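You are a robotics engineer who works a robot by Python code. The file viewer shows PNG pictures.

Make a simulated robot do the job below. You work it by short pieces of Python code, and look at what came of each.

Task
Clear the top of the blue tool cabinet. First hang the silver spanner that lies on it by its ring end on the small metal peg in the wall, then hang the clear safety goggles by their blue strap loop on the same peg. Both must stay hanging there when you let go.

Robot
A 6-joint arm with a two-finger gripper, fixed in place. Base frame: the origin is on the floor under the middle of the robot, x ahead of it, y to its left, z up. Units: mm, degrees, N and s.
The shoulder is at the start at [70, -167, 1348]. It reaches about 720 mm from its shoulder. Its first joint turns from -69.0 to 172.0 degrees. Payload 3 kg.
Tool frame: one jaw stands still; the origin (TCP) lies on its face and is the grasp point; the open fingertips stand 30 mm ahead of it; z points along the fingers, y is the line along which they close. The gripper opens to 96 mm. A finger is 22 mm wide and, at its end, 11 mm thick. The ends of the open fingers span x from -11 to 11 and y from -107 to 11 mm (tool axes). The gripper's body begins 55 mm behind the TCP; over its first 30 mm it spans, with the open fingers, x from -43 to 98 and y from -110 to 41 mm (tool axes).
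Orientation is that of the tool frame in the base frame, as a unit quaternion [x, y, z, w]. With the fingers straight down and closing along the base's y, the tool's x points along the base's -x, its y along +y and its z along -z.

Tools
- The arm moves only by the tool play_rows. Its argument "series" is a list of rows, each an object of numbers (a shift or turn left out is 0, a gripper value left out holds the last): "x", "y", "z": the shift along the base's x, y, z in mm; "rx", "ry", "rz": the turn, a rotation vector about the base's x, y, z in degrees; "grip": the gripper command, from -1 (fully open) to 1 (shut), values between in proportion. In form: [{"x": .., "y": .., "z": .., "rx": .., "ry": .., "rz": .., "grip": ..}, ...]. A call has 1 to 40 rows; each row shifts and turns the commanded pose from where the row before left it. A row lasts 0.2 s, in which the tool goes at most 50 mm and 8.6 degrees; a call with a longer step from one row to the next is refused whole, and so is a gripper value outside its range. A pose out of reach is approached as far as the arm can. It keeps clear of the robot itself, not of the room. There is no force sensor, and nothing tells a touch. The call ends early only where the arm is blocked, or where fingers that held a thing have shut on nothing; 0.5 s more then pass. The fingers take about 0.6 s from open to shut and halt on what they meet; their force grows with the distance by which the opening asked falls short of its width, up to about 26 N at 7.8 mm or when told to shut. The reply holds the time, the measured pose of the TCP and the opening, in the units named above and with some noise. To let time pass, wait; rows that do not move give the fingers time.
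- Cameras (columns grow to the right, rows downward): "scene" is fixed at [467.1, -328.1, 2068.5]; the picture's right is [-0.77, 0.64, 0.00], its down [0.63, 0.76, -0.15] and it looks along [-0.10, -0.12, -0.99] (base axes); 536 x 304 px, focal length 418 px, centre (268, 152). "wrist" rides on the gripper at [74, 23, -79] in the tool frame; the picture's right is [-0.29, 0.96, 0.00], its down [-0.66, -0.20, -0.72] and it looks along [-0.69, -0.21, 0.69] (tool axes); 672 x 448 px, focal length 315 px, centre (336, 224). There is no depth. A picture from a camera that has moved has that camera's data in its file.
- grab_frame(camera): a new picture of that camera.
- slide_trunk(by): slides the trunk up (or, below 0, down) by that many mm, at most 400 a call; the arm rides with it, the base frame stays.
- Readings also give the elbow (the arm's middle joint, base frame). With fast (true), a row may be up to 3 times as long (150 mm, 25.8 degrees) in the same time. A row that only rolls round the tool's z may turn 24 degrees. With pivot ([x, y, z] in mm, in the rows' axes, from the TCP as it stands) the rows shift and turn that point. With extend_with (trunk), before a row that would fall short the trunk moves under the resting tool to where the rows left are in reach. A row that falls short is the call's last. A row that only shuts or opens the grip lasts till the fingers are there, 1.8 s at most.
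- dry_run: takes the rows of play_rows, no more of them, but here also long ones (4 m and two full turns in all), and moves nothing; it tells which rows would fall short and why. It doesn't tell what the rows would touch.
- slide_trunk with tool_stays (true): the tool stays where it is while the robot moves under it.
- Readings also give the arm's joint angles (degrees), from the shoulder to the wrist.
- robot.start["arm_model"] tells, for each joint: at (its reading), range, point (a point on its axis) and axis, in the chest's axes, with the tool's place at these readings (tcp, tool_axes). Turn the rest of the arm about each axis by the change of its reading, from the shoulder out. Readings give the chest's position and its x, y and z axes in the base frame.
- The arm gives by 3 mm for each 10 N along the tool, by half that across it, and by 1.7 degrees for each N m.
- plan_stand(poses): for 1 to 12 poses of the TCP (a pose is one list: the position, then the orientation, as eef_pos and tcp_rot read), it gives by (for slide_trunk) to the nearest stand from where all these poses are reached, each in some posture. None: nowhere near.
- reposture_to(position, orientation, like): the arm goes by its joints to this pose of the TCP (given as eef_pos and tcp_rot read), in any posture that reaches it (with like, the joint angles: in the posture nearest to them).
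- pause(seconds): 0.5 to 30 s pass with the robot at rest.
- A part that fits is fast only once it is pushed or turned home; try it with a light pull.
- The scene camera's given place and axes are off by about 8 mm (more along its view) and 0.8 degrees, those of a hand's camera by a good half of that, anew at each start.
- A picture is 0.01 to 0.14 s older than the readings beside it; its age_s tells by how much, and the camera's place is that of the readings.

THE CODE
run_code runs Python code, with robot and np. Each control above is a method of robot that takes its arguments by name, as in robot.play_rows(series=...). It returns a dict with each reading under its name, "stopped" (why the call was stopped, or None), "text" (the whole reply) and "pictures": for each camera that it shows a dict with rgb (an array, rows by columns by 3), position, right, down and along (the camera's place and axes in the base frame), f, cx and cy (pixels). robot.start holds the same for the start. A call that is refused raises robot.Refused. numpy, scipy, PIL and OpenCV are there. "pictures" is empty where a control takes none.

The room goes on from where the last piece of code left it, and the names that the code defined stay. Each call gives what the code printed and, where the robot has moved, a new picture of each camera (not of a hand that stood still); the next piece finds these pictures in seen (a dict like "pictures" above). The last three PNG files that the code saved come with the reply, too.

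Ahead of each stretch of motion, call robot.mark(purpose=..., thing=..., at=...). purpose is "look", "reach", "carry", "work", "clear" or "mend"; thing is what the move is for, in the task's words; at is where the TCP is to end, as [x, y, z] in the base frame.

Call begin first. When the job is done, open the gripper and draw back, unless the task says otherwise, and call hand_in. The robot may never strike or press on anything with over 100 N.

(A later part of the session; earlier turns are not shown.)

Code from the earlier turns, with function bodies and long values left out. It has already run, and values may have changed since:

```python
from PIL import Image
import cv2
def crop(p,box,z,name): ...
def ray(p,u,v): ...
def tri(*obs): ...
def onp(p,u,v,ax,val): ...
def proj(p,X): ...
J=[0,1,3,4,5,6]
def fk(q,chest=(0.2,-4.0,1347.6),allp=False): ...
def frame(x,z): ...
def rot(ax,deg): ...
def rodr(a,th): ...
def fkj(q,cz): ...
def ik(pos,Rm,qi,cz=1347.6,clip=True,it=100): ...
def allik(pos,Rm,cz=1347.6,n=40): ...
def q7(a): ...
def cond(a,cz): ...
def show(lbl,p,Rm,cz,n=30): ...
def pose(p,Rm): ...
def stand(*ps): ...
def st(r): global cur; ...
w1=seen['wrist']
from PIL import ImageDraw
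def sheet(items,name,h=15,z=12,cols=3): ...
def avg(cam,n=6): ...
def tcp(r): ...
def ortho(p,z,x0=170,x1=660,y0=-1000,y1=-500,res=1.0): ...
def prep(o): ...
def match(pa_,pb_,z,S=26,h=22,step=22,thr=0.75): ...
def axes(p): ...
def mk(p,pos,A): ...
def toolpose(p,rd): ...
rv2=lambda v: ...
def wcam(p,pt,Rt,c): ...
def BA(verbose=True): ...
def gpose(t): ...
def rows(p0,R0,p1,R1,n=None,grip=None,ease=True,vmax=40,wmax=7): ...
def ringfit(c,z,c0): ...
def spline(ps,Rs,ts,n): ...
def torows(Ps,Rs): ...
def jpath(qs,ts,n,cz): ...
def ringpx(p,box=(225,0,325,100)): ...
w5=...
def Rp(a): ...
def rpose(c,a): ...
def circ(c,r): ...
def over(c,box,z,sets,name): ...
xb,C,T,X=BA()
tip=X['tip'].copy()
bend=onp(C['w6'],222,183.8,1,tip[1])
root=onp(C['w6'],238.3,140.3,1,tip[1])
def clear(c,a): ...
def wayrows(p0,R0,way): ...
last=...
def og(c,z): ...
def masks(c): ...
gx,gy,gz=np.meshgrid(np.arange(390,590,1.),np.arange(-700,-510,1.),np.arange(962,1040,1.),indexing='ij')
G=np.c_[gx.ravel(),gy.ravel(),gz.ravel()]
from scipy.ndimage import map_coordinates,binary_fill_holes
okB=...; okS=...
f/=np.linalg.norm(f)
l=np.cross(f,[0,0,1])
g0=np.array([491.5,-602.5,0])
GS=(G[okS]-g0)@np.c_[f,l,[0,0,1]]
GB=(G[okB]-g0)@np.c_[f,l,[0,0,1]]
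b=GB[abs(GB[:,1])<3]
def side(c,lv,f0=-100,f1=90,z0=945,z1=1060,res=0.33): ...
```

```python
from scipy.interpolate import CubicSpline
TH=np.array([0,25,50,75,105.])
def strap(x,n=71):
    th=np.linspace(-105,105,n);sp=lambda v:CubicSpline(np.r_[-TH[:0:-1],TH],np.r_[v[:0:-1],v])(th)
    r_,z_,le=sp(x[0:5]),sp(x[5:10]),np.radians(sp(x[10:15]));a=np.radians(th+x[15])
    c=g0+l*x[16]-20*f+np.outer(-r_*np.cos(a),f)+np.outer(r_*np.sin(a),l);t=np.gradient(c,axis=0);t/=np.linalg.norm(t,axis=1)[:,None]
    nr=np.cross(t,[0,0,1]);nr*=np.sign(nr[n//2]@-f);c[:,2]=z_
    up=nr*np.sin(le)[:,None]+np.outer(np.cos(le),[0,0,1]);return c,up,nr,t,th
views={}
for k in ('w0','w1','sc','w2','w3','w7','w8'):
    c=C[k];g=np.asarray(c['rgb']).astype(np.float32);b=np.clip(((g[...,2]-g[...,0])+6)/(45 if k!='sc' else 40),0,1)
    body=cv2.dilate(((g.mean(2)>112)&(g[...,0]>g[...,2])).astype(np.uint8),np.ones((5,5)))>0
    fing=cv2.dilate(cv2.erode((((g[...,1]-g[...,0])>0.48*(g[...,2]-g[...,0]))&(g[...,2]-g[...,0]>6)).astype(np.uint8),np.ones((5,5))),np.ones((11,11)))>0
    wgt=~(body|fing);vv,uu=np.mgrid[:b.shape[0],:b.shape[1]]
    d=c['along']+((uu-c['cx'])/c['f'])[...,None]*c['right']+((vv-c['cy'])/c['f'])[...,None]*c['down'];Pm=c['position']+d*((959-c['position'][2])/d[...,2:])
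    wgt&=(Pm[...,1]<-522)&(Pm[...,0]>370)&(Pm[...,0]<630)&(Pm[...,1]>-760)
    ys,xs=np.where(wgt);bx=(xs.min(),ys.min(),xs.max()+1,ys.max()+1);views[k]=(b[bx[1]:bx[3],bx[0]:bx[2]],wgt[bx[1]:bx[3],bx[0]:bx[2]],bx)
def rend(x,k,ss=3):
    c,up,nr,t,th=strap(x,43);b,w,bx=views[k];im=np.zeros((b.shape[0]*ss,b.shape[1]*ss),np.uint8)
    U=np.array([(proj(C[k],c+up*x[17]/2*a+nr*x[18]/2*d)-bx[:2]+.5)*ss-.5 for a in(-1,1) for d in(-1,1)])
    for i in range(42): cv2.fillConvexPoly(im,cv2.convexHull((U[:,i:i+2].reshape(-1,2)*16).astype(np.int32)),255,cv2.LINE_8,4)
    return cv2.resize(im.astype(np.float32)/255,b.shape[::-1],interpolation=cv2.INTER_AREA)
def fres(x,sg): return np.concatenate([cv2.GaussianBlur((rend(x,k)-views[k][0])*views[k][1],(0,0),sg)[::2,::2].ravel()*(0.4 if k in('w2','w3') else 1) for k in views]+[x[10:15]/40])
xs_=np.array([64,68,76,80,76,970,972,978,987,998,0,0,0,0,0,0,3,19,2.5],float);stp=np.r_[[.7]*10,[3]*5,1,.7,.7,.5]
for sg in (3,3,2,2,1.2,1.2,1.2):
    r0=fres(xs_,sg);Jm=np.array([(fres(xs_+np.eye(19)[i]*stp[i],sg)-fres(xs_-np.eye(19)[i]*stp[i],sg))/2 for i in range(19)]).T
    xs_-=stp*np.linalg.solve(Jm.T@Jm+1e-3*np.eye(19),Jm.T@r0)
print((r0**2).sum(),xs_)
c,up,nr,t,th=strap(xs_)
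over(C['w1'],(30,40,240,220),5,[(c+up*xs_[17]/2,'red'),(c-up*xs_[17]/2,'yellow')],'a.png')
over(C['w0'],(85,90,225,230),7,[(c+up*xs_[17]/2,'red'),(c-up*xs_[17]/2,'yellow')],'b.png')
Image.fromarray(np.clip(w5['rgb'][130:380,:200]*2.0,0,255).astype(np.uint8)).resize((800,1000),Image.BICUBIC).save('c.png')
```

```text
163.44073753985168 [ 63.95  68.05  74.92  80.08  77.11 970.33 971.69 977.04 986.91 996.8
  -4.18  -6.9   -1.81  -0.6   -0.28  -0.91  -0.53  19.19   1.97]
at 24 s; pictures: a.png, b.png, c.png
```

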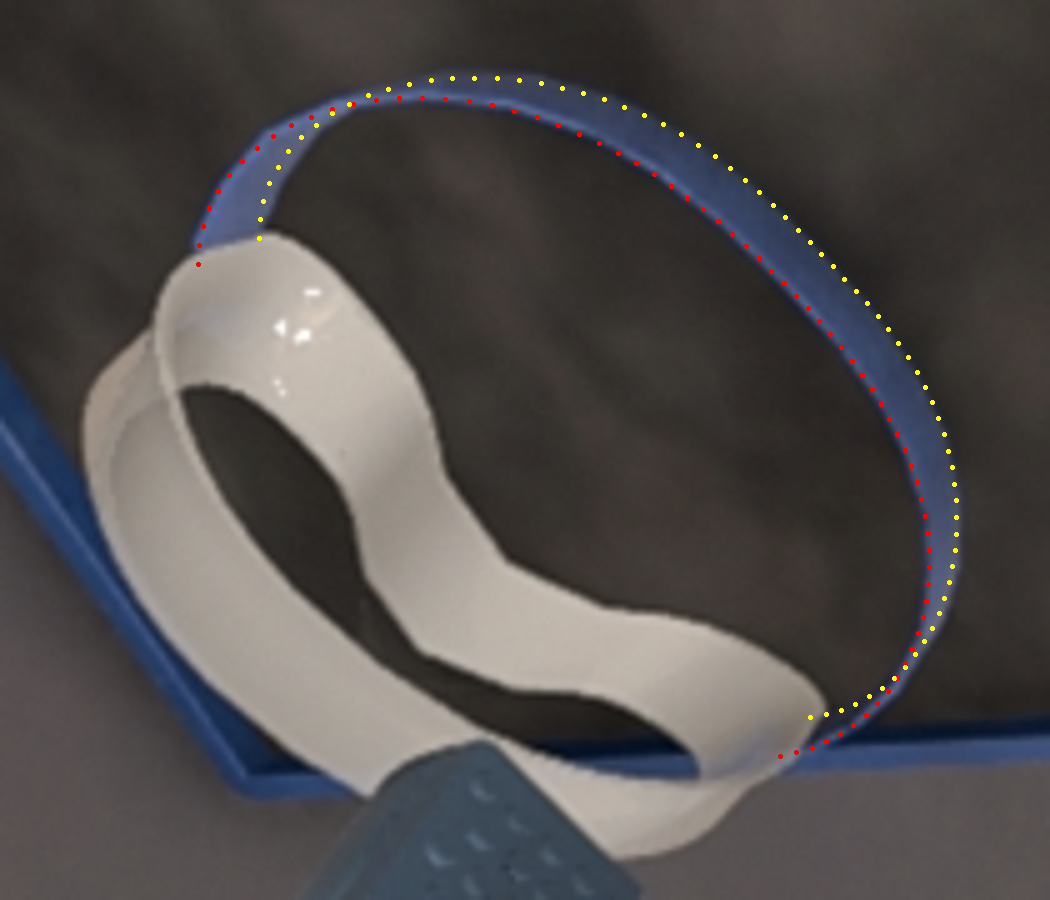

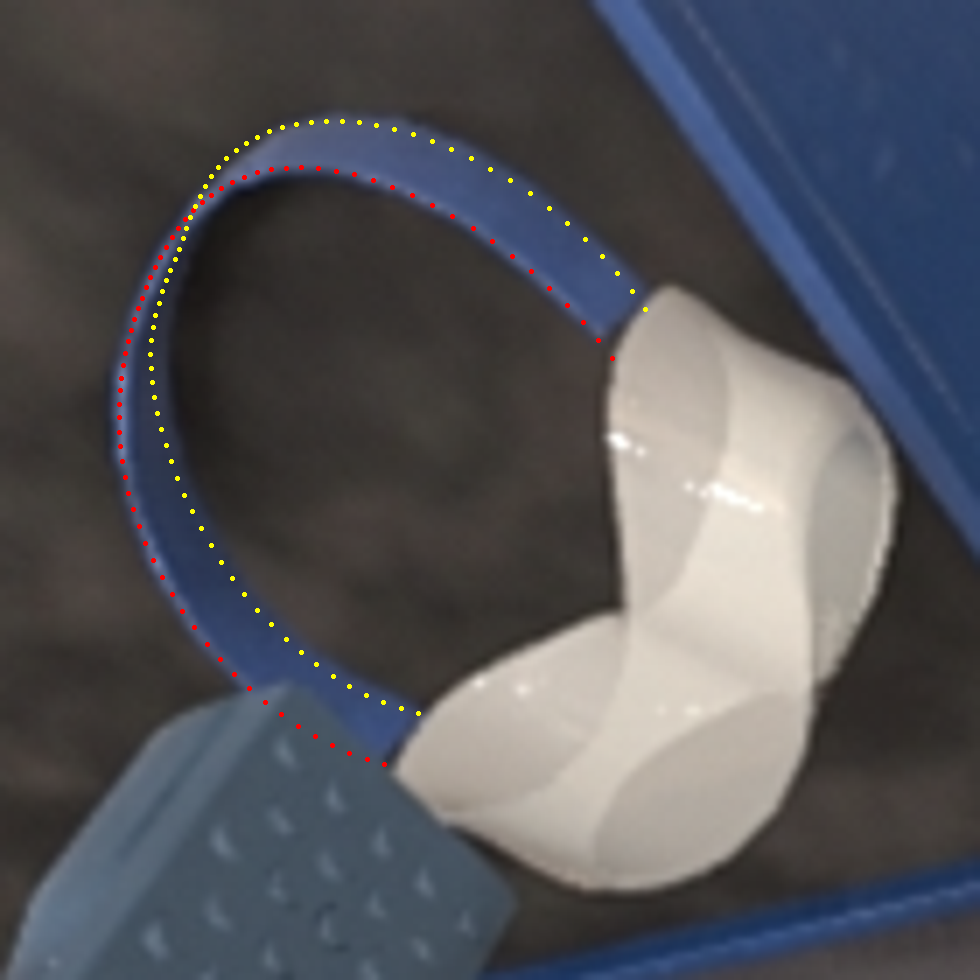

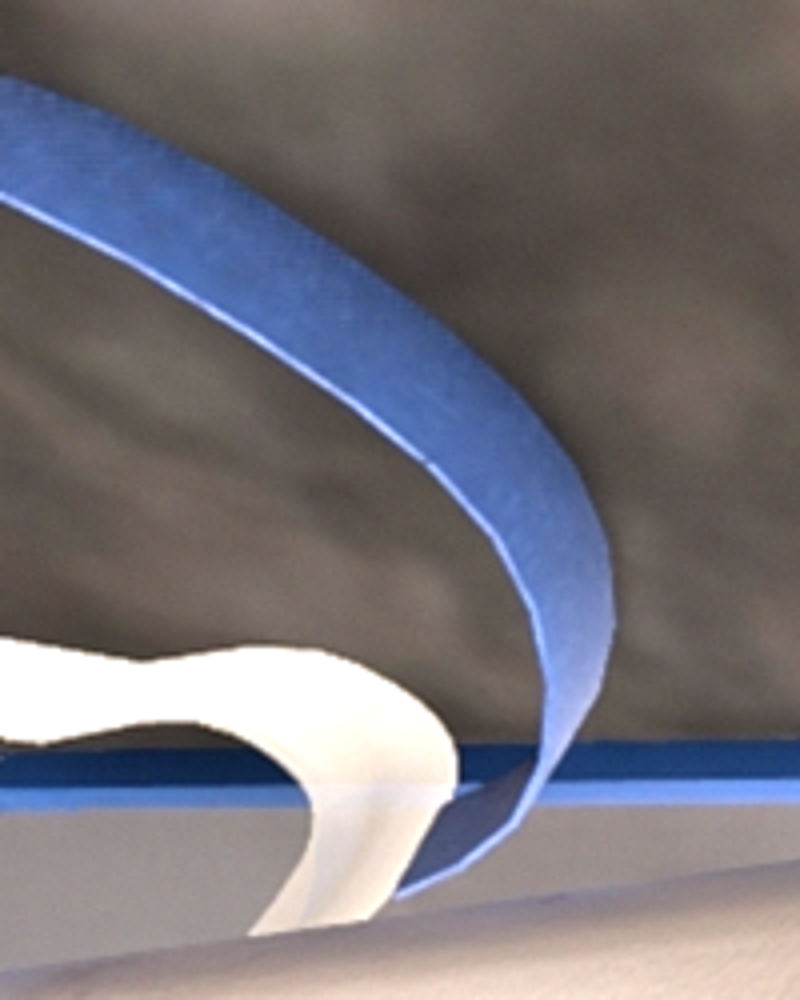

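```python
Z=np.array([0,0,1.]);GF=np.c_[f,l,Z]
apex=g0-83*f+970.3*Z   # inner face of the strap at its far end, mid-band
def ggrasp(t,sg):
    z=l*np.sin(np.radians(t))-Z*np.cos(np.radians(t));y=sg*f
    return g0+f*(73.5 if sg>0 else 32)+l*1+1031*Z+z*5,np.c_[np.cross(y,z),y,z]
H0=np.c_[[0,0,-1],[0,1,0],[-1,0,0]]@np.linalg.inv(GF)
def ghang(pg,Rg,ap,pitch=0,yaw=0,roll=0):
    H=rot([0,0,1],yaw)@rot([0,1,0],pitch)@rot([1,0,0],roll)@H0;return np.array(ap,float)+H@(pg-apex),H@Rg
print(np.linalg.det(H0))
for sg in (-1,1):
  for t in (20,25,30,35,45):
    pg,Rg=ggrasp(t,sg)
    show(f'grasp {sg} {t}',pg,Rg,1158)
    if t in(25,35):
      for cz in (1158,1000):
        show('      hang',*ghang(pg,Rg,[602,-350.5,1303]),cz);show('      pre ',*ghang(pg,Rg,[545,-350.5,1345]),cz)
```

```text
1.0000000000000004
grasp -1 20 1158 []
grasp -1 25 1158 []
      hang 1158 [([-13, 119, 84, -133, -32, -20], 39), ([-8, 96, 103, 42, 15, 142], -13), ([15, 84, 107, 115, -18, 65], -14), ([24, 63, 83, -58, 37, -145], 42)]
      pre  1158 []
      hang 1000 [([-7, 138, 71, -141, -38, 11], 73), ([-5, 122, 89, 40, 26, 171], -43), ([66, 49, 93, 75, -69, 83], -69), ([70, 50, 66, -95, 68, -124], 75)]
      pre  1000 [([10, 135, 81, -162, -35, 30], 55), ([11, 114, 86, 1, 31, -155], -45), ([70, 58, 99, 81, -73, 91], -53), ([75, 56, 72, -93, 75, -115], 67)]
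grasp -1 30 1158 [([-64, 143, 40, 145, -47, -142], 20), ([78, 35, 25, -5, -77, -156], -18)]
grasp -1 35 1158 [([-60, 131, 33, -36, 46, 24], -37), ([-55, 139, 57, 124, -37, -125], 26), ([66, 37, 42, -1, -80, -153], -40)]
      hang 1158 [([-23, 125, 73, -130, -51, -17], 56), ([-19, 107, 94, 46, 37, 145], -37), ([29, 72, 95, 123, -41, 50], -39), ([34, 57, 72, -58, 55, -152], 56)]
      pre  1158 []
      hang 1000 [([-16, 139, 58, -135, -56, 11], 65), ([-13, 125, 78, 43, 45, 172], -66), ([72, 49, 83, 87, -75, 72], -65), ([77, 47, 54, -89, 77, -135], 66)]
      pre  1000 [([2, 135, 68, -151, -53, 22], 61), ([4, 118, 80, 18, 45, -168], -58), ([75, 56, 90, 92, -78, 81], -58), ([80, 52, 61, -88, 82, -125], 65)]
grasp -1 45 1158 [([-52, 130, 46, -59, 34, 43], -45), ([-47, 131, 74, 81, -33, -92], 42), ([52, 38, 58, 0, -77, -147], -60)]
grasp 1 20 1158 []
grasp 1 25 1158 []
      hang 1158 [([-20, 117, 83, -125, -35, 149], 40), ([-12, 94, 106, 57, 16, -57], -12), ([9, 85, 104, 134, -14, -135], -12), ([16, 62, 84, -49, 33, 24], 39)]
      pre  1158 []
      hang 1000 [([-4, 114, 94, 39, 22, -16], -31), ([53, 58, 99, 82, -58, -96], -56), ([58, 55, 72, -86, 61, 54], 69)]
      pre  1000 [([16, 102, 89, -17, 30, 33], -31), ([50, 76, 106, 95, -51, -89], -26), ([58, 65, 79, -80, 62, 63], 48)]
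grasp 1 30 1158 []
grasp 1 35 1158 [([78, 30, 22, -11, -71, 30], -17)]
      hang 1158 [([-30, 123, 72, -124, -53, 155], 55), ([-25, 107, 95, 53, 39, -46], -37), ([21, 73, 94, 132, -37, -141], -37), ([26, 56, 73, -52, 51, 20], 55)]
      pre  1158 []
      hang 1000 [([-12, 119, 84, 42, 41, -15], -58), ([60, 56, 89, 95, -66, -110], -60), ([64, 51, 61, -81, 71, 44], 67)]
      pre  1000 [([6, 128, 78, -157, -47, -161], 49), ([7, 108, 85, 7, 41, 14], -43), ([59, 69, 97, 105, -63, -102], -41), ([65, 59, 70, -76, 73, 54], 56)]
grasp 1 45 1158 [([-61, 137, 38, -49, 36, -139], -43), ([-55, 141, 66, 95, -31, 85], 33), ([61, 31, 47, -9, -73, 34], -53)]
at 24 s; pictures: none, as the robot has not moved
```

```python
def one(p,Rm,qi,cz):
    q,e=ik(p,Rm,q7(qi),cz);return (q[J].round().astype(int).tolist(),cond(q[J],cz)) if e<.5 else f'-({e:.0f})'
for t in (32,36,42):
  pg,Rg=ggrasp(t,-1)
  for cz in (1340,1280,1220,1158,1100):
    print('cur',t,cz,one(pg,Rg,[80,42,30,-150,80,0],cz),one(pg+50*Z,Rg,[80,42,30,-150,80,0],cz))
for t in (36,40):
  pg,Rg=ggrasp(t,1)
  for cz in (1158,1100,1050,1000):
    print('flip',t,cz,one(pg,Rg,[70,30,35,-10,-72,32],cz),one(pg+50*Z,Rg,[70,30,35,-10,-72,32],cz),one(*ghang(pg,Rg,[545,-350.5,1345],10),[60,56,89,95,-66,-110],cz),one(*ghang(pg,Rg,[602,-350.5,1303],-8),[60,56,89,95,-66,-110],cz))
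for t in (32,36):
  pg,Rg=ggrasp(t,-1)
  for cz in (1158,1100,1050,1000):
    print('hangcur',t,cz,one(*ghang(pg,Rg,[545,-350.5,1345],10),[77,47,54,-89,77,-135],cz),one(*ghang(pg,Rg,[602,-350.5,1303],-8),[77,47,54,-89,77,-135],cz))
```

```text
cur 32 1340 -(24) -(39)
cur 32 1280 -(31) -(27)
cur 32 1220 -(29) -(50)
cur 32 1158 -(57) -(97)
cur 32 1100 -(105) -(164)
cur 36 1340 -(47) -(13)
cur 36 1280 -(11) -(10)
cur 36 1220 -(12) -(29)
cur 36 1158 -(35) -(70)
cur 36 1100 -(77) -(127)
cur 42 1340 -(28) -(9)
cur 42 1280 -(7) -(2)
cur 42 1220 -(2) -(12)
cur 42 1158 -(16) -(43)
cur 42 1100 -(49) -(91)
flip 36 1158 ([75, 31, 27, -10, -72, 30], -23) ([89, 30, 14, -16, -71, 29], -7) -(51) ([29, 61, 86, 128, -43, -152], -58)
flip 36 1100 -(1) -(20) -(33) ([37, 61, 88, 119, -46, -139], -59)
flip 36 1050 -(20) -(29) ([42, 92, 99, 130, -54, -106], -13) ([47, 57, 87, 109, -52, -129], -62)
flip 36 1000 -(29) -(46) ([70, 64, 94, 100, -81, -92], -47) ([59, 52, 84, 99, -60, -122], -65)
flip 40 1158 ([67, 31, 38, -9, -74, 32], -39) ([77, 30, 33, -12, -77, 29], -33) -(35) ([33, 58, 81, 128, -51, -154], -61)
flip 40 1100 ([79, 30, 32, -13, -77, 28], -31) ([97, 29, 11, -22, -71, 28], -4) -(21) ([41, 58, 83, 120, -53, -142], -61)
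flip 40 1050 ([97, 29, 11, -22, -71, 28], -4) -(23) ([49, 83, 96, 125, -63, -106], -25) ([51, 55, 82, 111, -59, -133], -62)
flip 40 1000 -(23) -(38) ([73, 63, 90, 103, -84, -95], -50) ([63, 51, 78, 102, -66, -127], -63)
hangcur 32 1158 -(35) ([32, 52, 71, -54, 48, -164], 64)
hangcur 32 1100 ([45, 74, 80, -64, 65, -120], 22) ([44, 52, 68, -64, 53, -153], 67)
hangcur 32 1050 ([71, 60, 71, -86, 84, -114], 57) ([56, 50, 64, -74, 59, -146], 70)
hangcur 32 1000 ([90, 51, 60, -100, 94, -115], 67) ([70, 46, 57, -83, 66, -142], 70)
hangcur 36 1158 -(25) ([36, 50, 66, -55, 55, -166], 65)
hangcur 36 1100 ([50, 69, 76, -66, 71, -122], 33) ([48, 50, 63, -64, 60, -156], 66)
hangcur 36 1050 ([73, 58, 67, -84, 87, -117], 58) ([60, 48, 59, -73, 65, -150], 67)
hangcur 36 1000 ([92, 50, 55, -98, 96, -118], 64) ([73, 45, 51, -82, 71, -146], 65)
at 24 s; pictures: none, as the robot has not moved
```

```python
def top(c,z,f0=-10,f1=90,l0=-90,l1=90,res=0.25):
    F,L=np.meshgrid(np.arange(f0,f1,res),np.arange(l1,l0,-res));Pw=g0+np.outer(F.ravel(),f)+np.outer(L.ravel(),l)+z*Z
    uv=proj(c,Pw).astype(np.float32);im=Image.fromarray(cv2.remap(np.asarray(c['rgb']).astype(np.uint8),uv[:,0].reshape(F.shape),uv[:,1].reshape(F.shape),cv2.INTER_CUBIC));d=ImageDraw.Draw(im)
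    for a in range(f0,f1,10):
        for b in range(l0,l1,10):
            x,y=(a-f0)/res,(l1-b)/res;d.ellipse((x-1,y-1,x+1,y+1),fill='red' if a%50==0 and b%50==0 else 'green')
    return np.asarray(im)
Image.fromarray(np.hstack([top(C[k],1031) for k in ('w1','w6','w8','sc')])).save('a.png')
def ggrasp2(t,lv,sg=-1):
    a=np.arctan(lv/90);n=f*np.cos(a)+l*np.sin(a);tg=np.cross(n,Z);c=g0+l*lv+f*(53-lv*lv/180)+1030*Z
    z=tg*np.sin(np.radians(t))-Z*np.cos(np.radians(t));y=sg*n
    return c+y*20+z*5,np.c_[np.cross(y,z),y,z]
for lv in (-10,-20,-30):
  for t in (26,30,34,38):
    pg,Rg=ggrasp2(t,lv)
    print(lv,t,[one(pg,Rg,[70,42,30,-150,80,0],cz) for cz in (1220,1158,1110)])
```

```text
-10 26 ['-(22)', '-(57)', '-(107)']
-10 30 [([60, 50, 34, -162, 74, 10], 40), '-(18)', '-(59)']
-10 34 [([53, 52, 42, -159, 72, 14], 52), ([62, 52, 44, -163, 80, 11], 52), '-(28)']
-10 38 [([47, 53, 48, -157, 70, 18], 60), ([56, 54, 50, -160, 78, 15], 60), '-(5)']
-20 26 [([62, 51, 32, -159, 76, 2], 36), '-(5)', '-(54)']
-20 30 [([54, 53, 40, -154, 75, 6], 49), ([63, 53, 41, -159, 83, 4], 48), '-(12)']
-20 34 [([48, 55, 47, -151, 72, 9], 57), ([57, 55, 48, -155, 81, 7], 57), ([67, 54, 46, -161, 86, 4], 54)]
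-20 38 [([42, 56, 52, -148, 69, 13], 63), ([51, 57, 53, -151, 78, 10], 62), ([61, 56, 52, -157, 84, 7], 60)]
-30 26 [([56, 53, 37, -151, 78, -2], 45), ([66, 53, 38, -157, 86, -4], 44), '-(8)']
-30 30 [([49, 55, 44, -147, 75, 1], 54), ([59, 56, 45, -152, 84, -1], 53), ([69, 54, 43, -159, 90, -3], 50)]
-30 34 [([43, 57, 50, -143, 72, 5], 59), ([53, 58, 51, -147, 81, 3], 58), ([63, 57, 50, -153, 87, 0], 56)]
-30 38 [([37, 59, 55, -140, 67, 8], 63), ([47, 60, 56, -143, 77, 6], 61), ([57, 59, 55, -149, 84, 3], 60)]
at 24 s; pictures: a.png
```

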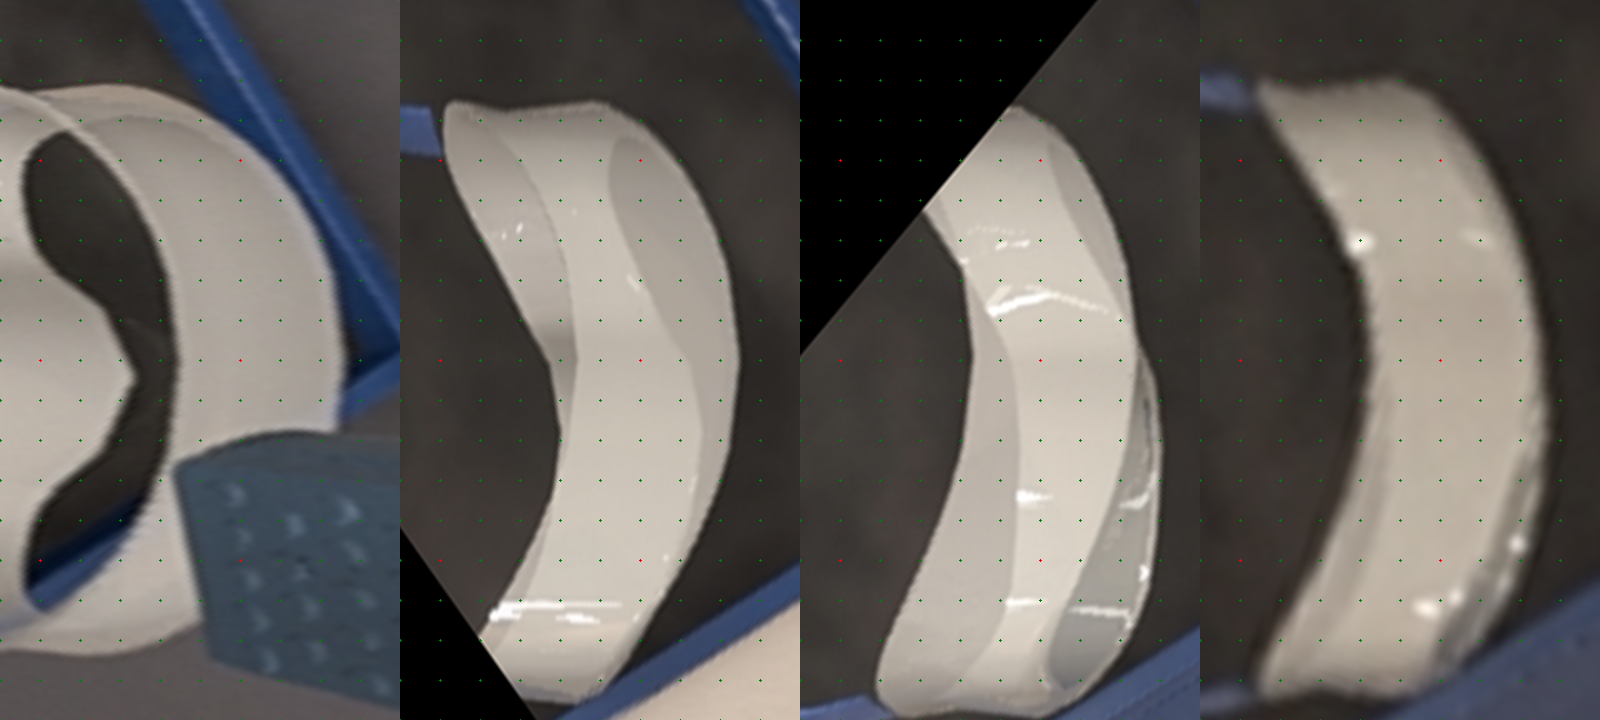

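```python
def ggrasp3(t,lv,yaw,gap=0):
    a=np.radians(-yaw);n=f*np.cos(a)+l*np.sin(a);tg=np.cross(n,Z);c=g0+l*lv+f*(55-lv*lv/175)+1031*Z
    z=tg*np.sin(np.radians(t))-Z*np.cos(np.radians(t));y=-n
    return c+y*(21+gap),np.c_[np.cross(y,z),y,z]
qh=[50,50,65,-75,60,-130]
for t,lv,yaw in ((33,-22,12),(36,-24,13),(38,-26,15)):
  pg,Rg=ggrasp3(t,lv,yaw)
  for cz in (1158,1120,1085):
    ph,Rh2=ghang(pg,Rg,[602,-350.5,1303],-5)
    print(t,lv,cz,'G',one(pg,Rg,[60,55,45,-150,80,0],cz),one(pg+30*Z-20*l,Rg,[60,55,45,-150,80,0],cz),'\n   pre',one(*ghang(pg,Rg,[570,-350.5,1345],20),qh,cz),'hang',one(ph,Rh2,qh,cz),'back',one(ph-45*Rh2[:,2]+6*Z,Rh2,qh,cz),one(ph-90*Rh2[:,2]+20*Z,rot([0,1,0],15)@Rh2,qh,cz))
```

```text
33 -22 1158 G ([58, 55, 49, -155, 83, 8], 57) ([56, 57, 58, -153, 91, 11], 63) 
   pre ([60, 64, 68, -83, 90, -127], 48) hang ([36, 57, 67, -62, 57, -164], 57) back -(6) -(4)
33 -22 1120 G ([65, 54, 48, -160, 88, 5], 55) ([65, 55, 55, -159, 95, 7], 62) 
   pre ([75, 57, 62, -95, 100, -126], 58) hang ([45, 56, 65, -69, 62, -158], 60) back ([33, 68, 70, -51, 58, -162], 31) ([47, 72, 63, -66, 78, -145], 29)
33 -22 1085 G -(11) -(10) 
   pre ([88, 52, 54, -105, 106, -127], 61) hang ([55, 54, 61, -76, 67, -154], 62) back ([47, 64, 65, -64, 65, -155], 44) ([65, 65, 57, -80, 88, -141], 43)
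36 -24 1158 G ([52, 57, 54, -151, 81, 10], 62) ([52, 60, 62, -149, 88, 13], 64) 
   pre ([64, 61, 64, -85, 95, -130], 52) hang ([41, 55, 63, -64, 63, -166], 58) back ([29, 67, 67, -48, 60, -170], 33) ([40, 72, 61, -60, 78, -153], 27)
36 -24 1120 G ([60, 56, 53, -155, 86, 7], 60) ([60, 58, 60, -155, 93, 9], 64) 
   pre ([79, 56, 57, -96, 103, -130], 58) hang ([50, 54, 60, -71, 68, -161], 60) back ([42, 64, 64, -58, 67, -162], 41) ([58, 66, 55, -75, 88, -148], 40)
36 -24 1085 G ([68, 55, 51, -161, 90, 4], 58) ([69, 55, 57, -161, 97, 5], 63) 
   pre ([91, 51, 49, -107, 108, -131], 57) hang ([59, 52, 57, -77, 72, -157], 61) back ([54, 61, 59, -68, 73, -157], 48) ([73, 61, 49, -87, 95, -146], 45)
38 -26 1158 G ([49, 59, 57, -147, 79, 10], 63) ([48, 62, 64, -145, 85, 13], 63) 
   pre ([68, 59, 60, -88, 100, -133], 54) hang ([44, 54, 60, -67, 68, -167], 58) back ([36, 64, 63, -54, 67, -169], 40) ([50, 67, 55, -69, 86, -154], 36)
38 -26 1120 G ([56, 58, 56, -151, 84, 7], 62) ([57, 60, 63, -150, 91, 9], 64) 
   pre ([82, 54, 53, -99, 106, -133], 57) hang ([53, 53, 57, -73, 72, -163], 59) back ([48, 61, 59, -64, 73, -163], 46) ([66, 62, 49, -82, 94, -151], 43)
38 -26 1085 G ([64, 57, 54, -156, 88, 4], 60) ([66, 57, 60, -157, 95, 5], 64) 
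   pre ([95, 50, 44, -110, 111, -135], 53) hang ([63, 51, 53, -80, 77, -160], 59) back ([60, 58, 54, -73, 79, -159], 50) ([80, 58, 42, -94, 100, -150], 44)
at 24 s; pictures: none, as the robot has not moved
```

```python
pc=last[0]+[1.2,0,-4.4];Rc=last[1]
robot.mark(purpose='carry',thing='silver spanner',at=[float(v) for v in pc])
r=robot.play_rows(series=[dict(x=0.8,z=-2.6),dict(x=0.4,z=-1.8)]);st(r)
pd=pc+[-48,-10,0];Rd=rot([0,1,0],8)@Rc
robot.mark(purpose='clear',thing='silver spanner',at=[float(v) for v in pd])
pm=pc+[-1,-2.5,0]
r=robot.play_rows(series=[dict(grip=-0.29),dict(x=-1,y=-2.5)]+rows(pm,Rc,pd,Rd,4));st(r);last=(pd,Rd)
```

```text
{'stopped': None, 't': 24.6, 'eef_pos': [610.2, -356.8, 1246.2], 'tcp_rot': [0.658, 0.0, 0.753, -0.001], 'gripper_width': 11.8, 'joint angles': [46.2, 48.4, 0.0, 82.3, -123.2, 33.7, -10.5], 'chest position': [2.4, -2.9, 1158.0]}
{'stopped': None, 't': 27.1, 'eef_pos': [561.2, -365.9, 1247.3], 'tcp_rot': [0.71, -0.001, 0.705, -0.001], 'gripper_width': 62.3, 'joint angles': [40.7, 63.9, 0.0, 91.9, -118.0, 42.0, 2.6], 'chest position': [2.0, -2.9, 1158.0]}
at 27 s; pictures: scene, wrist
```

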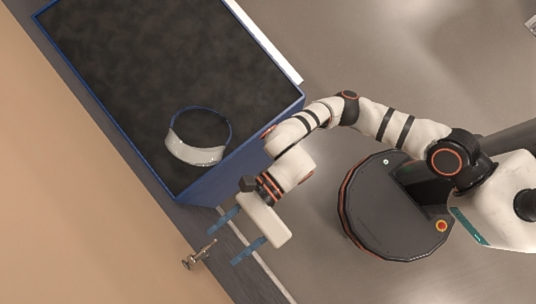

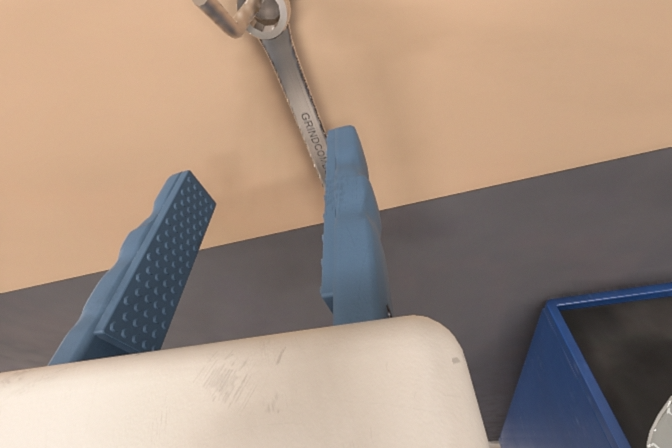

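```python
w10=seen['wrist'];r10=cur
pg,Rg=ggrasp3(36,-24,13,gap=7)
pp_=pg-60*Rg[:,2]
qs,_=ik(*last,np.array(cur['joint angles']),1158);qe,e=ik(pp_,Rg,q7([52,57,54,-151,81,10]),1158);print(qe,e)
HAND=np.array([(x,y,z) for x in(-11,11) for y in(11,0,-62,-73) for z in(30,0,-30)]+[(x,y,z) for x in(-43,0,43,70,98) for y in(41,0,-35,-70,-110) for z in(-55,-85)],float)
PEG=np.r_[np.linspace(tip,bend,6),np.linspace(bend,root,12)];SPN=np.linspace([636,-350.5,1305],[636,-350.5,1135],20)
def chk(Ps,Rs,q,cz=1158,extra=None):
    for p,Rm in zip(Ps,Rs):
        q,e=ik(p,Rm,q,cz);H=p+HAND@Rm.T
        o=[p.round(),q[J].round(),round(e,1),cond(q[J],cz),'peg',np.linalg.norm(H[:,None]-PEG,axis=2).min().round(),'xmax',H[:,0].max().round(),'zmin',H[:,2].min().round()]
        if extra is not None:
            E=p+extra@Rm.T;o+=['| obj peg',np.linalg.norm(E[:,None]-PEG,axis=2).min().round(),'spn',np.linalg.norm(E[:,None]-SPN,axis=2).min().round(),'xmax',E[:,0].max().round(),'zmin',E[:,2].min().round()]
        print(*o)
Q,Ps,Rs=jpath([qs,(qs+qe)/2+q7([4,0,2,0,0,0]),qe],[0,.5,1],16,1158)
chk(Ps,Rs,qs);S1=torows(Ps,Rs)
def mx(S): return max(np.linalg.norm([a['x'],a['y'],a['z']]) for a in S),max(np.linalg.norm([a['rx'],a['ry'],a['rz']]) for a in S)
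print(mx(S1),robot.dry_run(series=S1+rows(pp_,Rg,pg,Rg,4))['text'])
```

```text
[  49.19   64.05    0.     66.73 -144.28   91.08   14.88] 0.0015296469196299407
[ 562. -367. 1247.] [  40.   64.   91. -117.   41.    2.] 0.0 66 peg 46.0 xmax 592.0 zmin 1204.0
[ 563. -373. 1245.] [  41.   64.   90. -118.   43.    2.] 0.0 66 peg 51.0 xmax 594.0 zmin 1204.0
[ 563. -382. 1243.] [  42.   64.   90. -119.   45.    3.] 0.0 67 peg 57.0 xmax 597.0 zmin 1203.0
[ 562. -392. 1239.] [  43.   64.   89. -121.   48.    3.] 0.0 67 peg 55.0 xmax 599.0 zmin 1201.0
[ 562. -404. 1235.] [  44.   64.   87. -123.   51.    4.] 0.0 67 peg 56.0 xmax 601.0 zmin 1199.0
[ 560. -418. 1229.] [  46.   64.   86. -125.   55.    5.] 0.0 67 peg 47.0 xmax 603.0 zmin 1196.0
[ 557. -433. 1222.] [  47.   64.   84. -127.   58.    6.] 0.0 67 peg 42.0 xmax 604.0 zmin 1192.0
[ 553. -448. 1212.] [  48.   64.   83. -129.   62.    7.] 0.0 67 peg 25.0 xmax 604.0 zmin 1186.0
[ 548. -464. 1200.] [  49.   64.   81. -131.   66.    8.] 0.0 67 peg 14.0 xmax 602.0 zmin 1178.0
[ 542. -481. 1184.] [  49.   64.   79. -133.   70.    9.] 0.0 66 peg 33.0 xmax 599.0 zmin 1160.0
[ 534. -496. 1167.] [  50.   64.   77. -135.   74.   10.] 0.0 65 peg 48.0 xmax 595.0 zmin 1141.0
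[ 525. -510. 1148.] [  50.   64.   75. -137.   78.   11.] 0.0 65 peg 70.0 xmax 588.0 zmin 1121.0
[ 514. -522. 1131.] [  50.   64.   73. -139.   81.   12.] 0.0 64 peg 93.0 xmax 591.0 zmin 1102.0
[ 504. -532. 1114.] [  50.   64.   71. -141.   84.   13.] 0.0 63 peg 116.0 xmax 592.0 zmin 1085.0
[ 494. -540. 1100.] [  49.   64.   69. -142.   87.   14.] 0.0 62 peg 138.0 xmax 591.0 zmin 1070.0
[ 484. -546. 1088.] [  49.   64.   68. -143.   89.   14.] 0.0 61 peg 156.0 xmax 589.0 zmin 1058.0
[ 477. -550. 1080.] [  49.   64.   67. -144.   91.   15.] 0.0 60 peg 170.0 xmax 588.0 zmin 1049.0
(np.float64(24.761570788098428), np.float64(5.948166282460528)) every row is in reach
at 27 s; pictures: scene, wrist
```

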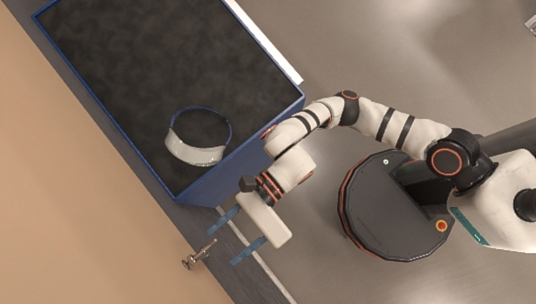

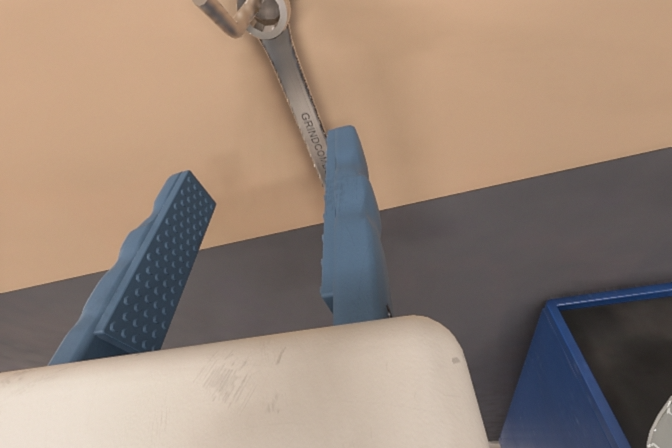

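```python
qm,e=ik(np.array([521,-468,1185.]),Rs[8],Q[8],1158);print(qm,e)
Q2,Ps2,Rs2=jpath([qs,qm,qe],[0,.5,1],15,1158)
chk(Ps2,Rs2,qs);S1=torows(Ps2,Rs2)
d=robot.dry_run(series=S1+rows(pp_,Rg,pg,Rg,4))['text'];print(mx(S1),d)
cl=min(np.linalg.norm((p+HAND@Rm.T)[:,None]-PEG,axis=2).min() for p,Rm in zip(Ps2,Rs2))
if d.startswith('every') and e<.5 and cl>30 and min(cond(q[J],1158) for q in Q2)>20:
    robot.mark(purpose='reach',thing='clear safety goggles',at=[float(v) for v in pg])
    r=robot.play_rows(series=S1);st(r);last=(pp_,Rg);print(pp_)
```

```text
[  32.98   79.43    0.     86.56 -118.2    55.65   17.33] 0.013235159042384563
[ 562. -367. 1247.] [  40.   64.   91. -117.   41.    2.] 0.0 66 peg 46.0 xmax 592.0 zmin 1204.0
[ 559. -374. 1241.] [  39.   66.   91. -117.   42.    3.] 0.0 63 peg 55.0 xmax 591.0 zmin 1200.0
[ 556. -383. 1234.] [  38.   68.   91. -116.   43.    5.] 0.0 58 peg 63.0 xmax 589.0 zmin 1194.0
[ 551. -394. 1226.] [  37.   70.   91. -116.   44.    7.] 0.0 52 peg 67.0 xmax 587.0 zmin 1188.0
[ 545. -407. 1217.] [  35.   73.   90. -115.   46.   10.] 0.0 46 peg 65.0 xmax 584.0 zmin 1183.0
[ 539. -422. 1208.] [  34.   76.   90. -115.   48.   13.] 0.0 40 peg 59.0 xmax 582.0 zmin 1177.0
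[ 532. -438. 1199.] [  33.   78.   89. -116.   50.   15.] 0.0 36 peg 51.0 xmax 579.0 zmin 1172.0
[ 525. -458. 1190.] [  33.   79.   88. -117.   54.   17.] 0.0 34 peg 40.0 xmax 576.0 zmin 1166.0
[ 517. -479. 1180.] [  33.   79.   85. -119.   58.   18.] 0.0 34 peg 45.0 xmax 573.0 zmin 1157.0
[ 510. -501. 1167.] [  35.   78.   83. -123.   63.   18.] 0.0 37 peg 66.0 xmax 570.0 zmin 1143.0
[ 502. -521. 1152.] [  37.   76.   80. -127.   68.   18.] 0.0 42 peg 84.0 xmax 566.0 zmin 1126.0
[ 495. -536. 1135.] [  40.   73.   77. -131.   74.   18.] 0.0 47 peg 107.0 xmax 567.0 zmin 1108.0
[ 489. -546. 1118.] [  43.   71.   74. -135.   79.   17.] 0.0 52 peg 128.0 xmax 574.0 zmin 1089.0
[ 484. -550. 1102.] [  45.   68.   71. -139.   84.   16.] 0.0 56 peg 146.0 xmax 580.0 zmin 1073.0
[ 480. -551. 1089.] [  48.   66.   68. -142.   88.   15.] 0.0 58 peg 160.0 xmax 584.0 zmin 1059.0
[ 477. -550. 1080.] [  49.   64.   67. -144.   91.   15.] 0.0 60 peg 170.0 xmax 588.0 zmin 1049.0
(np.float64(26.393903582259167), np.float64(6.280696332274336)) every row is in reach
{'stopped': None, 't': 30.5, 'eef_pos': [476.7, -548.5, 1079.0], 'tcp_rot': [0.881, -0.358, 0.287, 0.118], 'gripper_width': 62.3, 'joint angles': [48.6, 64.7, 0.0, 68.2, -143.9, 91.5, 15.7], 'chest position': [2.0, -3.3, 1158.0]}
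[ 477.2  -549.79 1079.54]
at 30 s; pictures: scene, wrist
```

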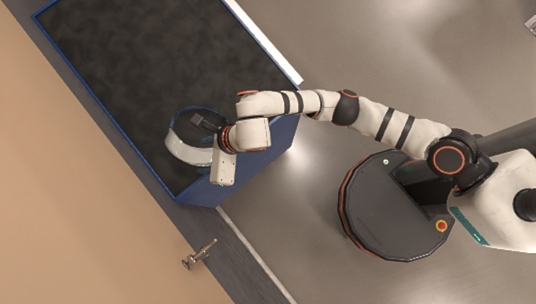

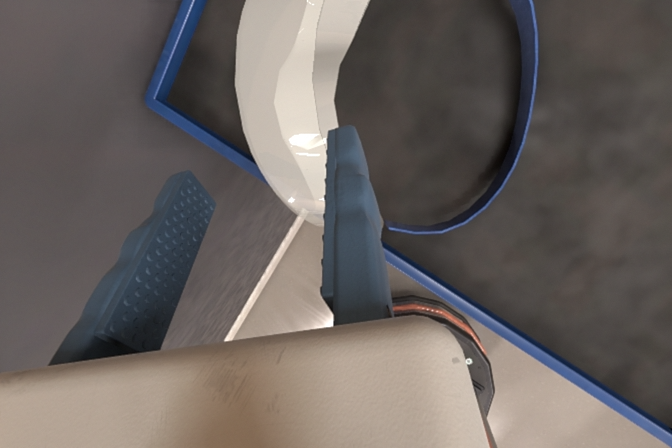

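```python
w11=seen['wrist'];r11=cur;T['w11']=toolpose(w11,r11);C['w11']=wcam(w11,*T['w11'],xb[:6])
def gp(a): a=np.atleast_2d(np.array(a,float));return g0+a@GF.T
rear=gp([(25,-40,1030),(29.5,-30,1031),(33,-20,1031),(34,-10,1031),(34.5,0,1031),(33.5,10,1031),(32,20,1031)])
front=gp([(66,-40,1030),(70,-30,1031),(73,-20,1031),(74.5,-10,1031),(75,0,1031),(74,10,1031),(72,20,1031)])
fl=np.array([pg+Rg@np.array([x,y,x*np.tan(np.radians(36))]) for x in(-11,0,11) for y in(0,-62)])
over(C['w11'],(200,0,560,250),3,[(rear,'red'),(front,'red'),(fl,'green'),(c+up*9.6,'yellow')],'a.png')
print((rear-pg)@Rg,(front-pg)@Rg)
Image.fromarray(np.hstack([top(C[k],1031) for k in ('w1','w6','w11')])).save('b.png')
crop(seen['scene'],(160,220,240,290),10,'c.png')
```

```text
[[-18.06  -5.58 -11.89]
 [ -8.77  -7.71  -6.37]
 [ -0.25  -8.87  -0.18]
 [  7.81  -7.6    5.68]
 [ 15.79  -5.83  11.47]
 [ 23.49  -2.61  17.06]
 [ 31.1    1.1   22.59]] [[-10.6  -45.52  -6.46]
 [ -1.4  -47.17  -1.02]
 [  7.03 -47.85   5.11]
 [ 15.18 -47.06  11.03]
 [ 23.16 -45.3   16.82]
 [ 30.86 -42.07  22.42]
 [ 38.38 -37.87  27.88]]
at 30 s; pictures: a.png, b.png, c.png
```

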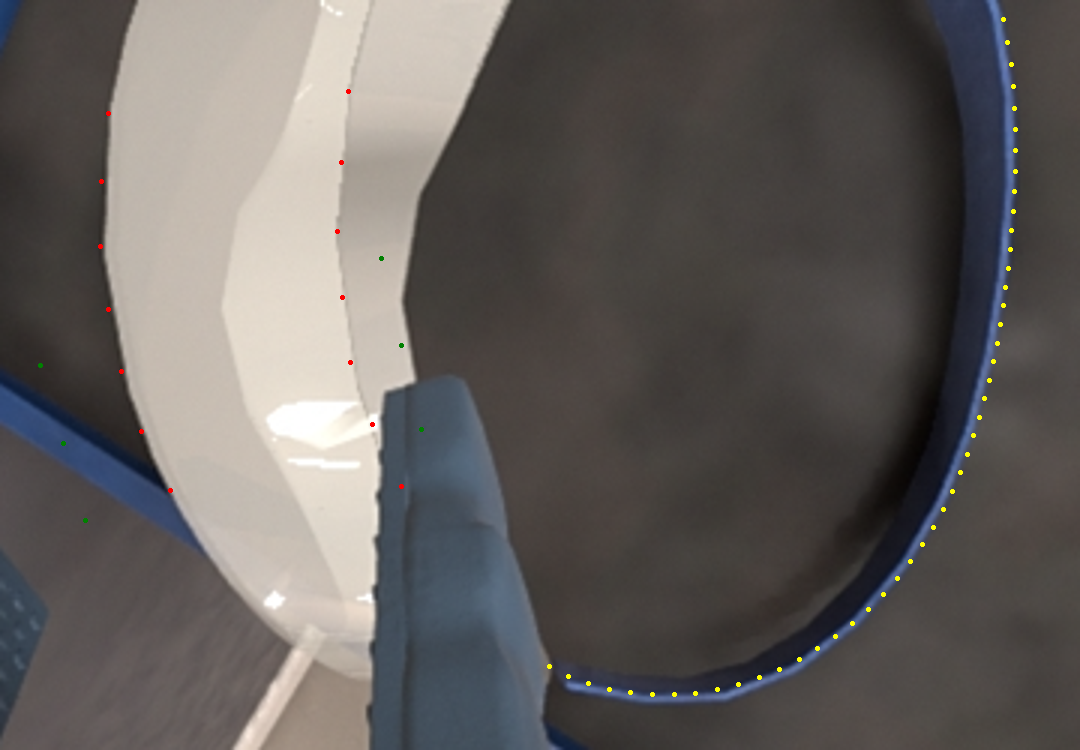

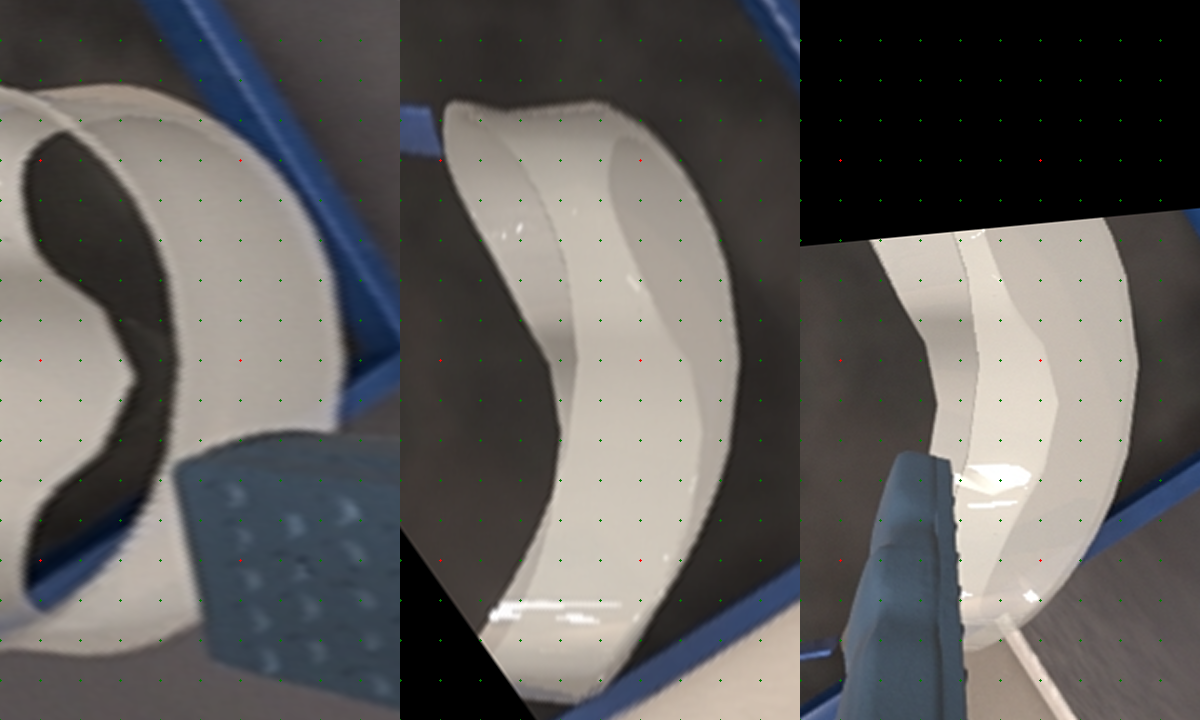

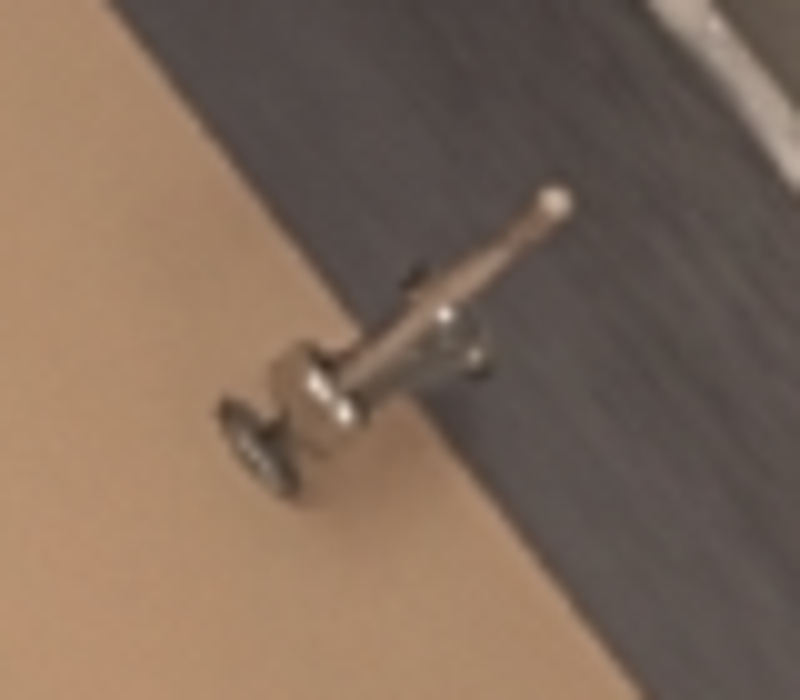

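```python
pg2=pg-5.8*Rg[:,1]
Ps=np.array([pp_+Rg[:,2]*a-Rg[:,1]*b for a,b in[(0,0),(8,.3),(24,1.2),(41,2.2),(53,3.6),(59,5),(60,5.8)]])
robot.mark(purpose='reach',thing='clear safety goggles',at=[float(v) for v in pg2])
r=robot.play_rows(series=torows(Ps,[Rg]*7)+[dict(grip=1),dict(grip=1)]);st(r);last=(pg2,Rg);print(pg2)
```

```text
{'stopped': None, 't': 32.8, 'eef_pos': [505.2, -570.8, 1032.6], 'tcp_rot': [0.881, -0.358, 0.287, 0.117], 'gripper_width': 44.6, 'joint angles': [51.6, 57.9, 0.0, 55.4, -150.7, 81.6, 10.2], 'chest position': [0.9, -3.4, 1157.7]}
[ 506.51 -570.24 1031.  ]
at 33 s; pictures: scene, wrist
```

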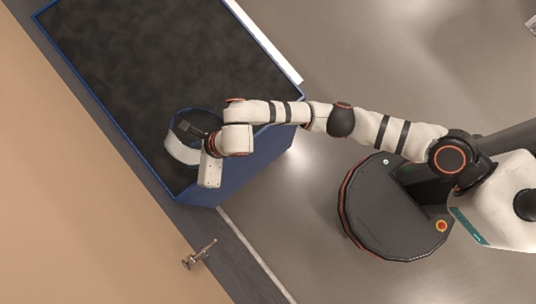

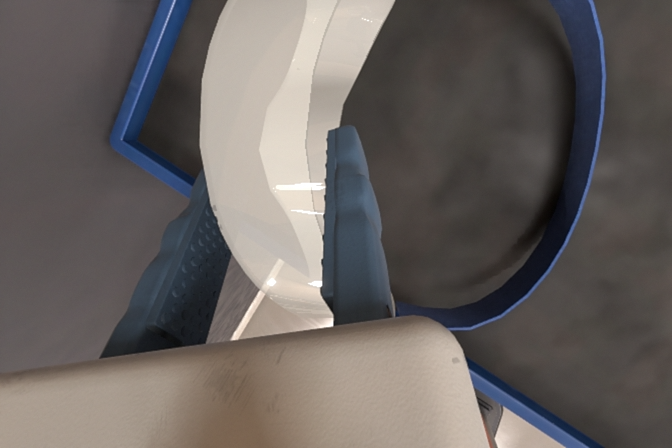

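```python
w12=seen['wrist'];r12=cur;T['w12']=toolpose(w12,r12);C['w12']=wcam(w12,*T['w12'],xb[:6])
over(C['w12'],(150,0,650,350),2,[(rear,'red'),(front,'red'),(c+up*9.6,'yellow'),(c-up*9.6,'green')],'a.png')
pt,Rt=T['w12']
body=gp([(ff-lv*lv/190,lv,z) for lv in range(-75,76,15) for ff in(28,75) for z in(959,995,1033)])
OBJ=(np.r_[c+up*9.6,c-up*9.6,body]-pt)@Rt
ppre,Rpre=ghang(pt,Rt,[562,-352,1345],20)
qs,_=ik(*last,np.array(cur['joint angles']),1158);qe,e=ik(ppre,Rpre,q7([64,61,64,-85,95,-130]),1158);print(qe,e,cond(qe[J],1158))
pl=pg2+[-8,7,45];ql,e=ik(pl,Rg,qs,1158);print(ql,e)
Q,Ps,Rs=jpath([ql,(ql+qe)/2,qe],[0,.5,1],22,1158)
chk(Ps,Rs,ql,extra=OBJ);print(mx(torows(Ps,Rs)))
```

```text
[  62.91   63.2     0.     65.05  -83.12   95.05 -129.47] 0.0005325256409181391 49
[  57.44   58.26    0.     57.41 -152.76   88.47    8.97] 1.8675487167527344e-05
[ 499. -563. 1076.] [  57.   58.   57. -153.   88.    9.] 0.0 62 peg 180.0 xmax 609.0 zmin 1045.0 | obj peg 291.0 spn 218.0 xmax 564.0 zmin 1002.0
[ 501. -558. 1079.] [  58.   58.   58. -151.   89.    6.] 0.0 62 peg 171.0 xmax 609.0 zmin 1047.0 | obj peg 286.0 spn 213.0 xmax 569.0 zmin 1005.0
[ 503. -552. 1083.] [  58.   59.   58. -149.   89.    2.] 0.0 62 peg 159.0 xmax 607.0 zmin 1050.0 | obj peg 280.0 spn 206.0 xmax 577.0 zmin 1008.0
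[ 506. -545. 1088.] [  58.   59.   58. -147.   89.   -3.] 0.0 62 peg 143.0 xmax 604.0 zmin 1054.0 | obj peg 273.0 spn 197.0 xmax 585.0 zmin 1012.0
[ 508. -537. 1093.] [  58.   59.   58. -144.   89.   -9.] 0.0 62 peg 126.0 xmax 599.0 zmin 1058.0 | obj peg 263.0 spn 186.0 xmax 593.0 zmin 1017.0
[ 511. -527. 1100.] [  58.   59.   59. -141.   90.  -15.] 0.0 62 peg 110.0 xmax 591.0 zmin 1063.0 | obj peg 252.0 spn 174.0 xmax 600.0 zmin 1023.0
[ 513. -517. 1108.] [  59.   59.   59. -137.   90.  -22.] 0.0 62 peg 97.0 xmax 579.0 zmin 1069.0 | obj peg 240.0 spn 160.0 xmax 606.0 zmin 1030.0
[ 515. -506. 1116.] [  59.   60.   60. -134.   90.  -29.] 0.0 61 peg 91.0 xmax 564.0 zmin 1075.0 | obj peg 226.0 spn 145.0 xmax 611.0 zmin 1037.0
[ 516. -495. 1126.] [  59.   60.   60. -130.   91.  -37.] 0.0 61 peg 95.0 xmax 559.0 zmin 1082.0 | obj peg 209.0 spn 129.0 xmax 616.0 zmin 1045.0
[ 516. -483. 1136.] [  60.   60.   60. -126.   91.  -44.] 0.0 60 peg 99.0 xmax 559.0 zmin 1089.0 | obj peg 191.0 spn 112.0 xmax 620.0 zmin 1053.0
[ 516. -472. 1146.] [  60.   60.   61. -122.   91.  -52.] 0.0 60 peg 100.0 xmax 554.0 zmin 1096.0 | obj peg 170.0 spn 94.0 xmax 629.0 zmin 1063.0
[ 515. -460. 1158.] [  60.   61.   61. -118.   92.  -60.] 0.0 59 peg 94.0 xmax 547.0 zmin 1103.0 | obj peg 147.0 spn 75.0 xmax 636.0 zmin 1073.0
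[ 512. -448. 1169.] [  60.   61.   62. -114.   92.  -68.] 0.0 58 peg 85.0 xmax 545.0 zmin 1110.0 | obj peg 127.0 spn 62.0 xmax 640.0 zmin 1084.0
[ 509. -437. 1181.] [  61.   61.   62. -110.   93.  -76.] 0.0 57 peg 75.0 xmax 541.0 zmin 1118.0 | obj peg 101.0 spn 50.0 xmax 642.0 zmin 1096.0
[ 505. -426. 1192.] [  61.   62.   63. -106.   93.  -84.] 0.0 56 peg 79.0 xmax 536.0 zmin 1125.0 | obj peg 78.0 spn 42.0 xmax 641.0 zmin 1108.0
[ 501. -416. 1204.] [  61.   62.   63. -102.   93.  -91.] 0.0 55 peg 92.0 xmax 530.0 zmin 1133.0 | obj peg 62.0 spn 34.0 xmax 637.0 zmin 1120.0
[ 496. -407. 1215.] [ 62.  62.  63. -99.  94. -99.] 0.0 54 peg 109.0 xmax 527.0 zmin 1141.0 | obj peg 46.0 spn 26.0 xmax 631.0 zmin 1133.0
[ 490. -398. 1225.] [  62.   62.   64.  -95.   94. -105.] 0.0 53 peg 111.0 xmax 522.0 zmin 1148.0 | obj peg 23.0 spn 24.0 xmax 622.0 zmin 1145.0
[ 484. -391. 1234.] [  62.   63.   64.  -92.   94. -112.] 0.0 52 peg 107.0 xmax 517.0 zmin 1156.0 | obj peg 3.0 spn 28.0 xmax 612.0 zmin 1157.0
[ 479. -384. 1243.] [  62.   63.   64.  -89.   94. -117.] 0.0 51 peg 104.0 xmax 511.0 zmin 1164.0 | obj peg 6.0 spn 36.0 xmax 601.0 zmin 1168.0
[ 474. -379. 1250.] [  63.   63.   65.  -87.   95. -122.] 0.0 50 peg 100.0 xmax 506.0 zmin 1170.0 | obj peg 16.0 spn 49.0 xmax 590.0 zmin 1178.0
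[ 469. -374. 1257.] [  63.   63.   65.  -85.   95. -126.] 0.0 49 peg 97.0 xmax 501.0 zmin 1176.0 | obj peg 22.0 spn 63.0 xmax 580.0 zmin 1186.0
[ 465. -371. 1261.] [  63.   63.   65.  -83.   95. -129.] 0.0 49 peg 96.0 xmax 497.0 zmin 1181.0 | obj peg 32.0 spn 75.0 xmax 572.0 zmin 1193.0
(np.float64(16.51634254555257), np.float64(9.36127331256236))
at 33 s; pictures: a.png
```

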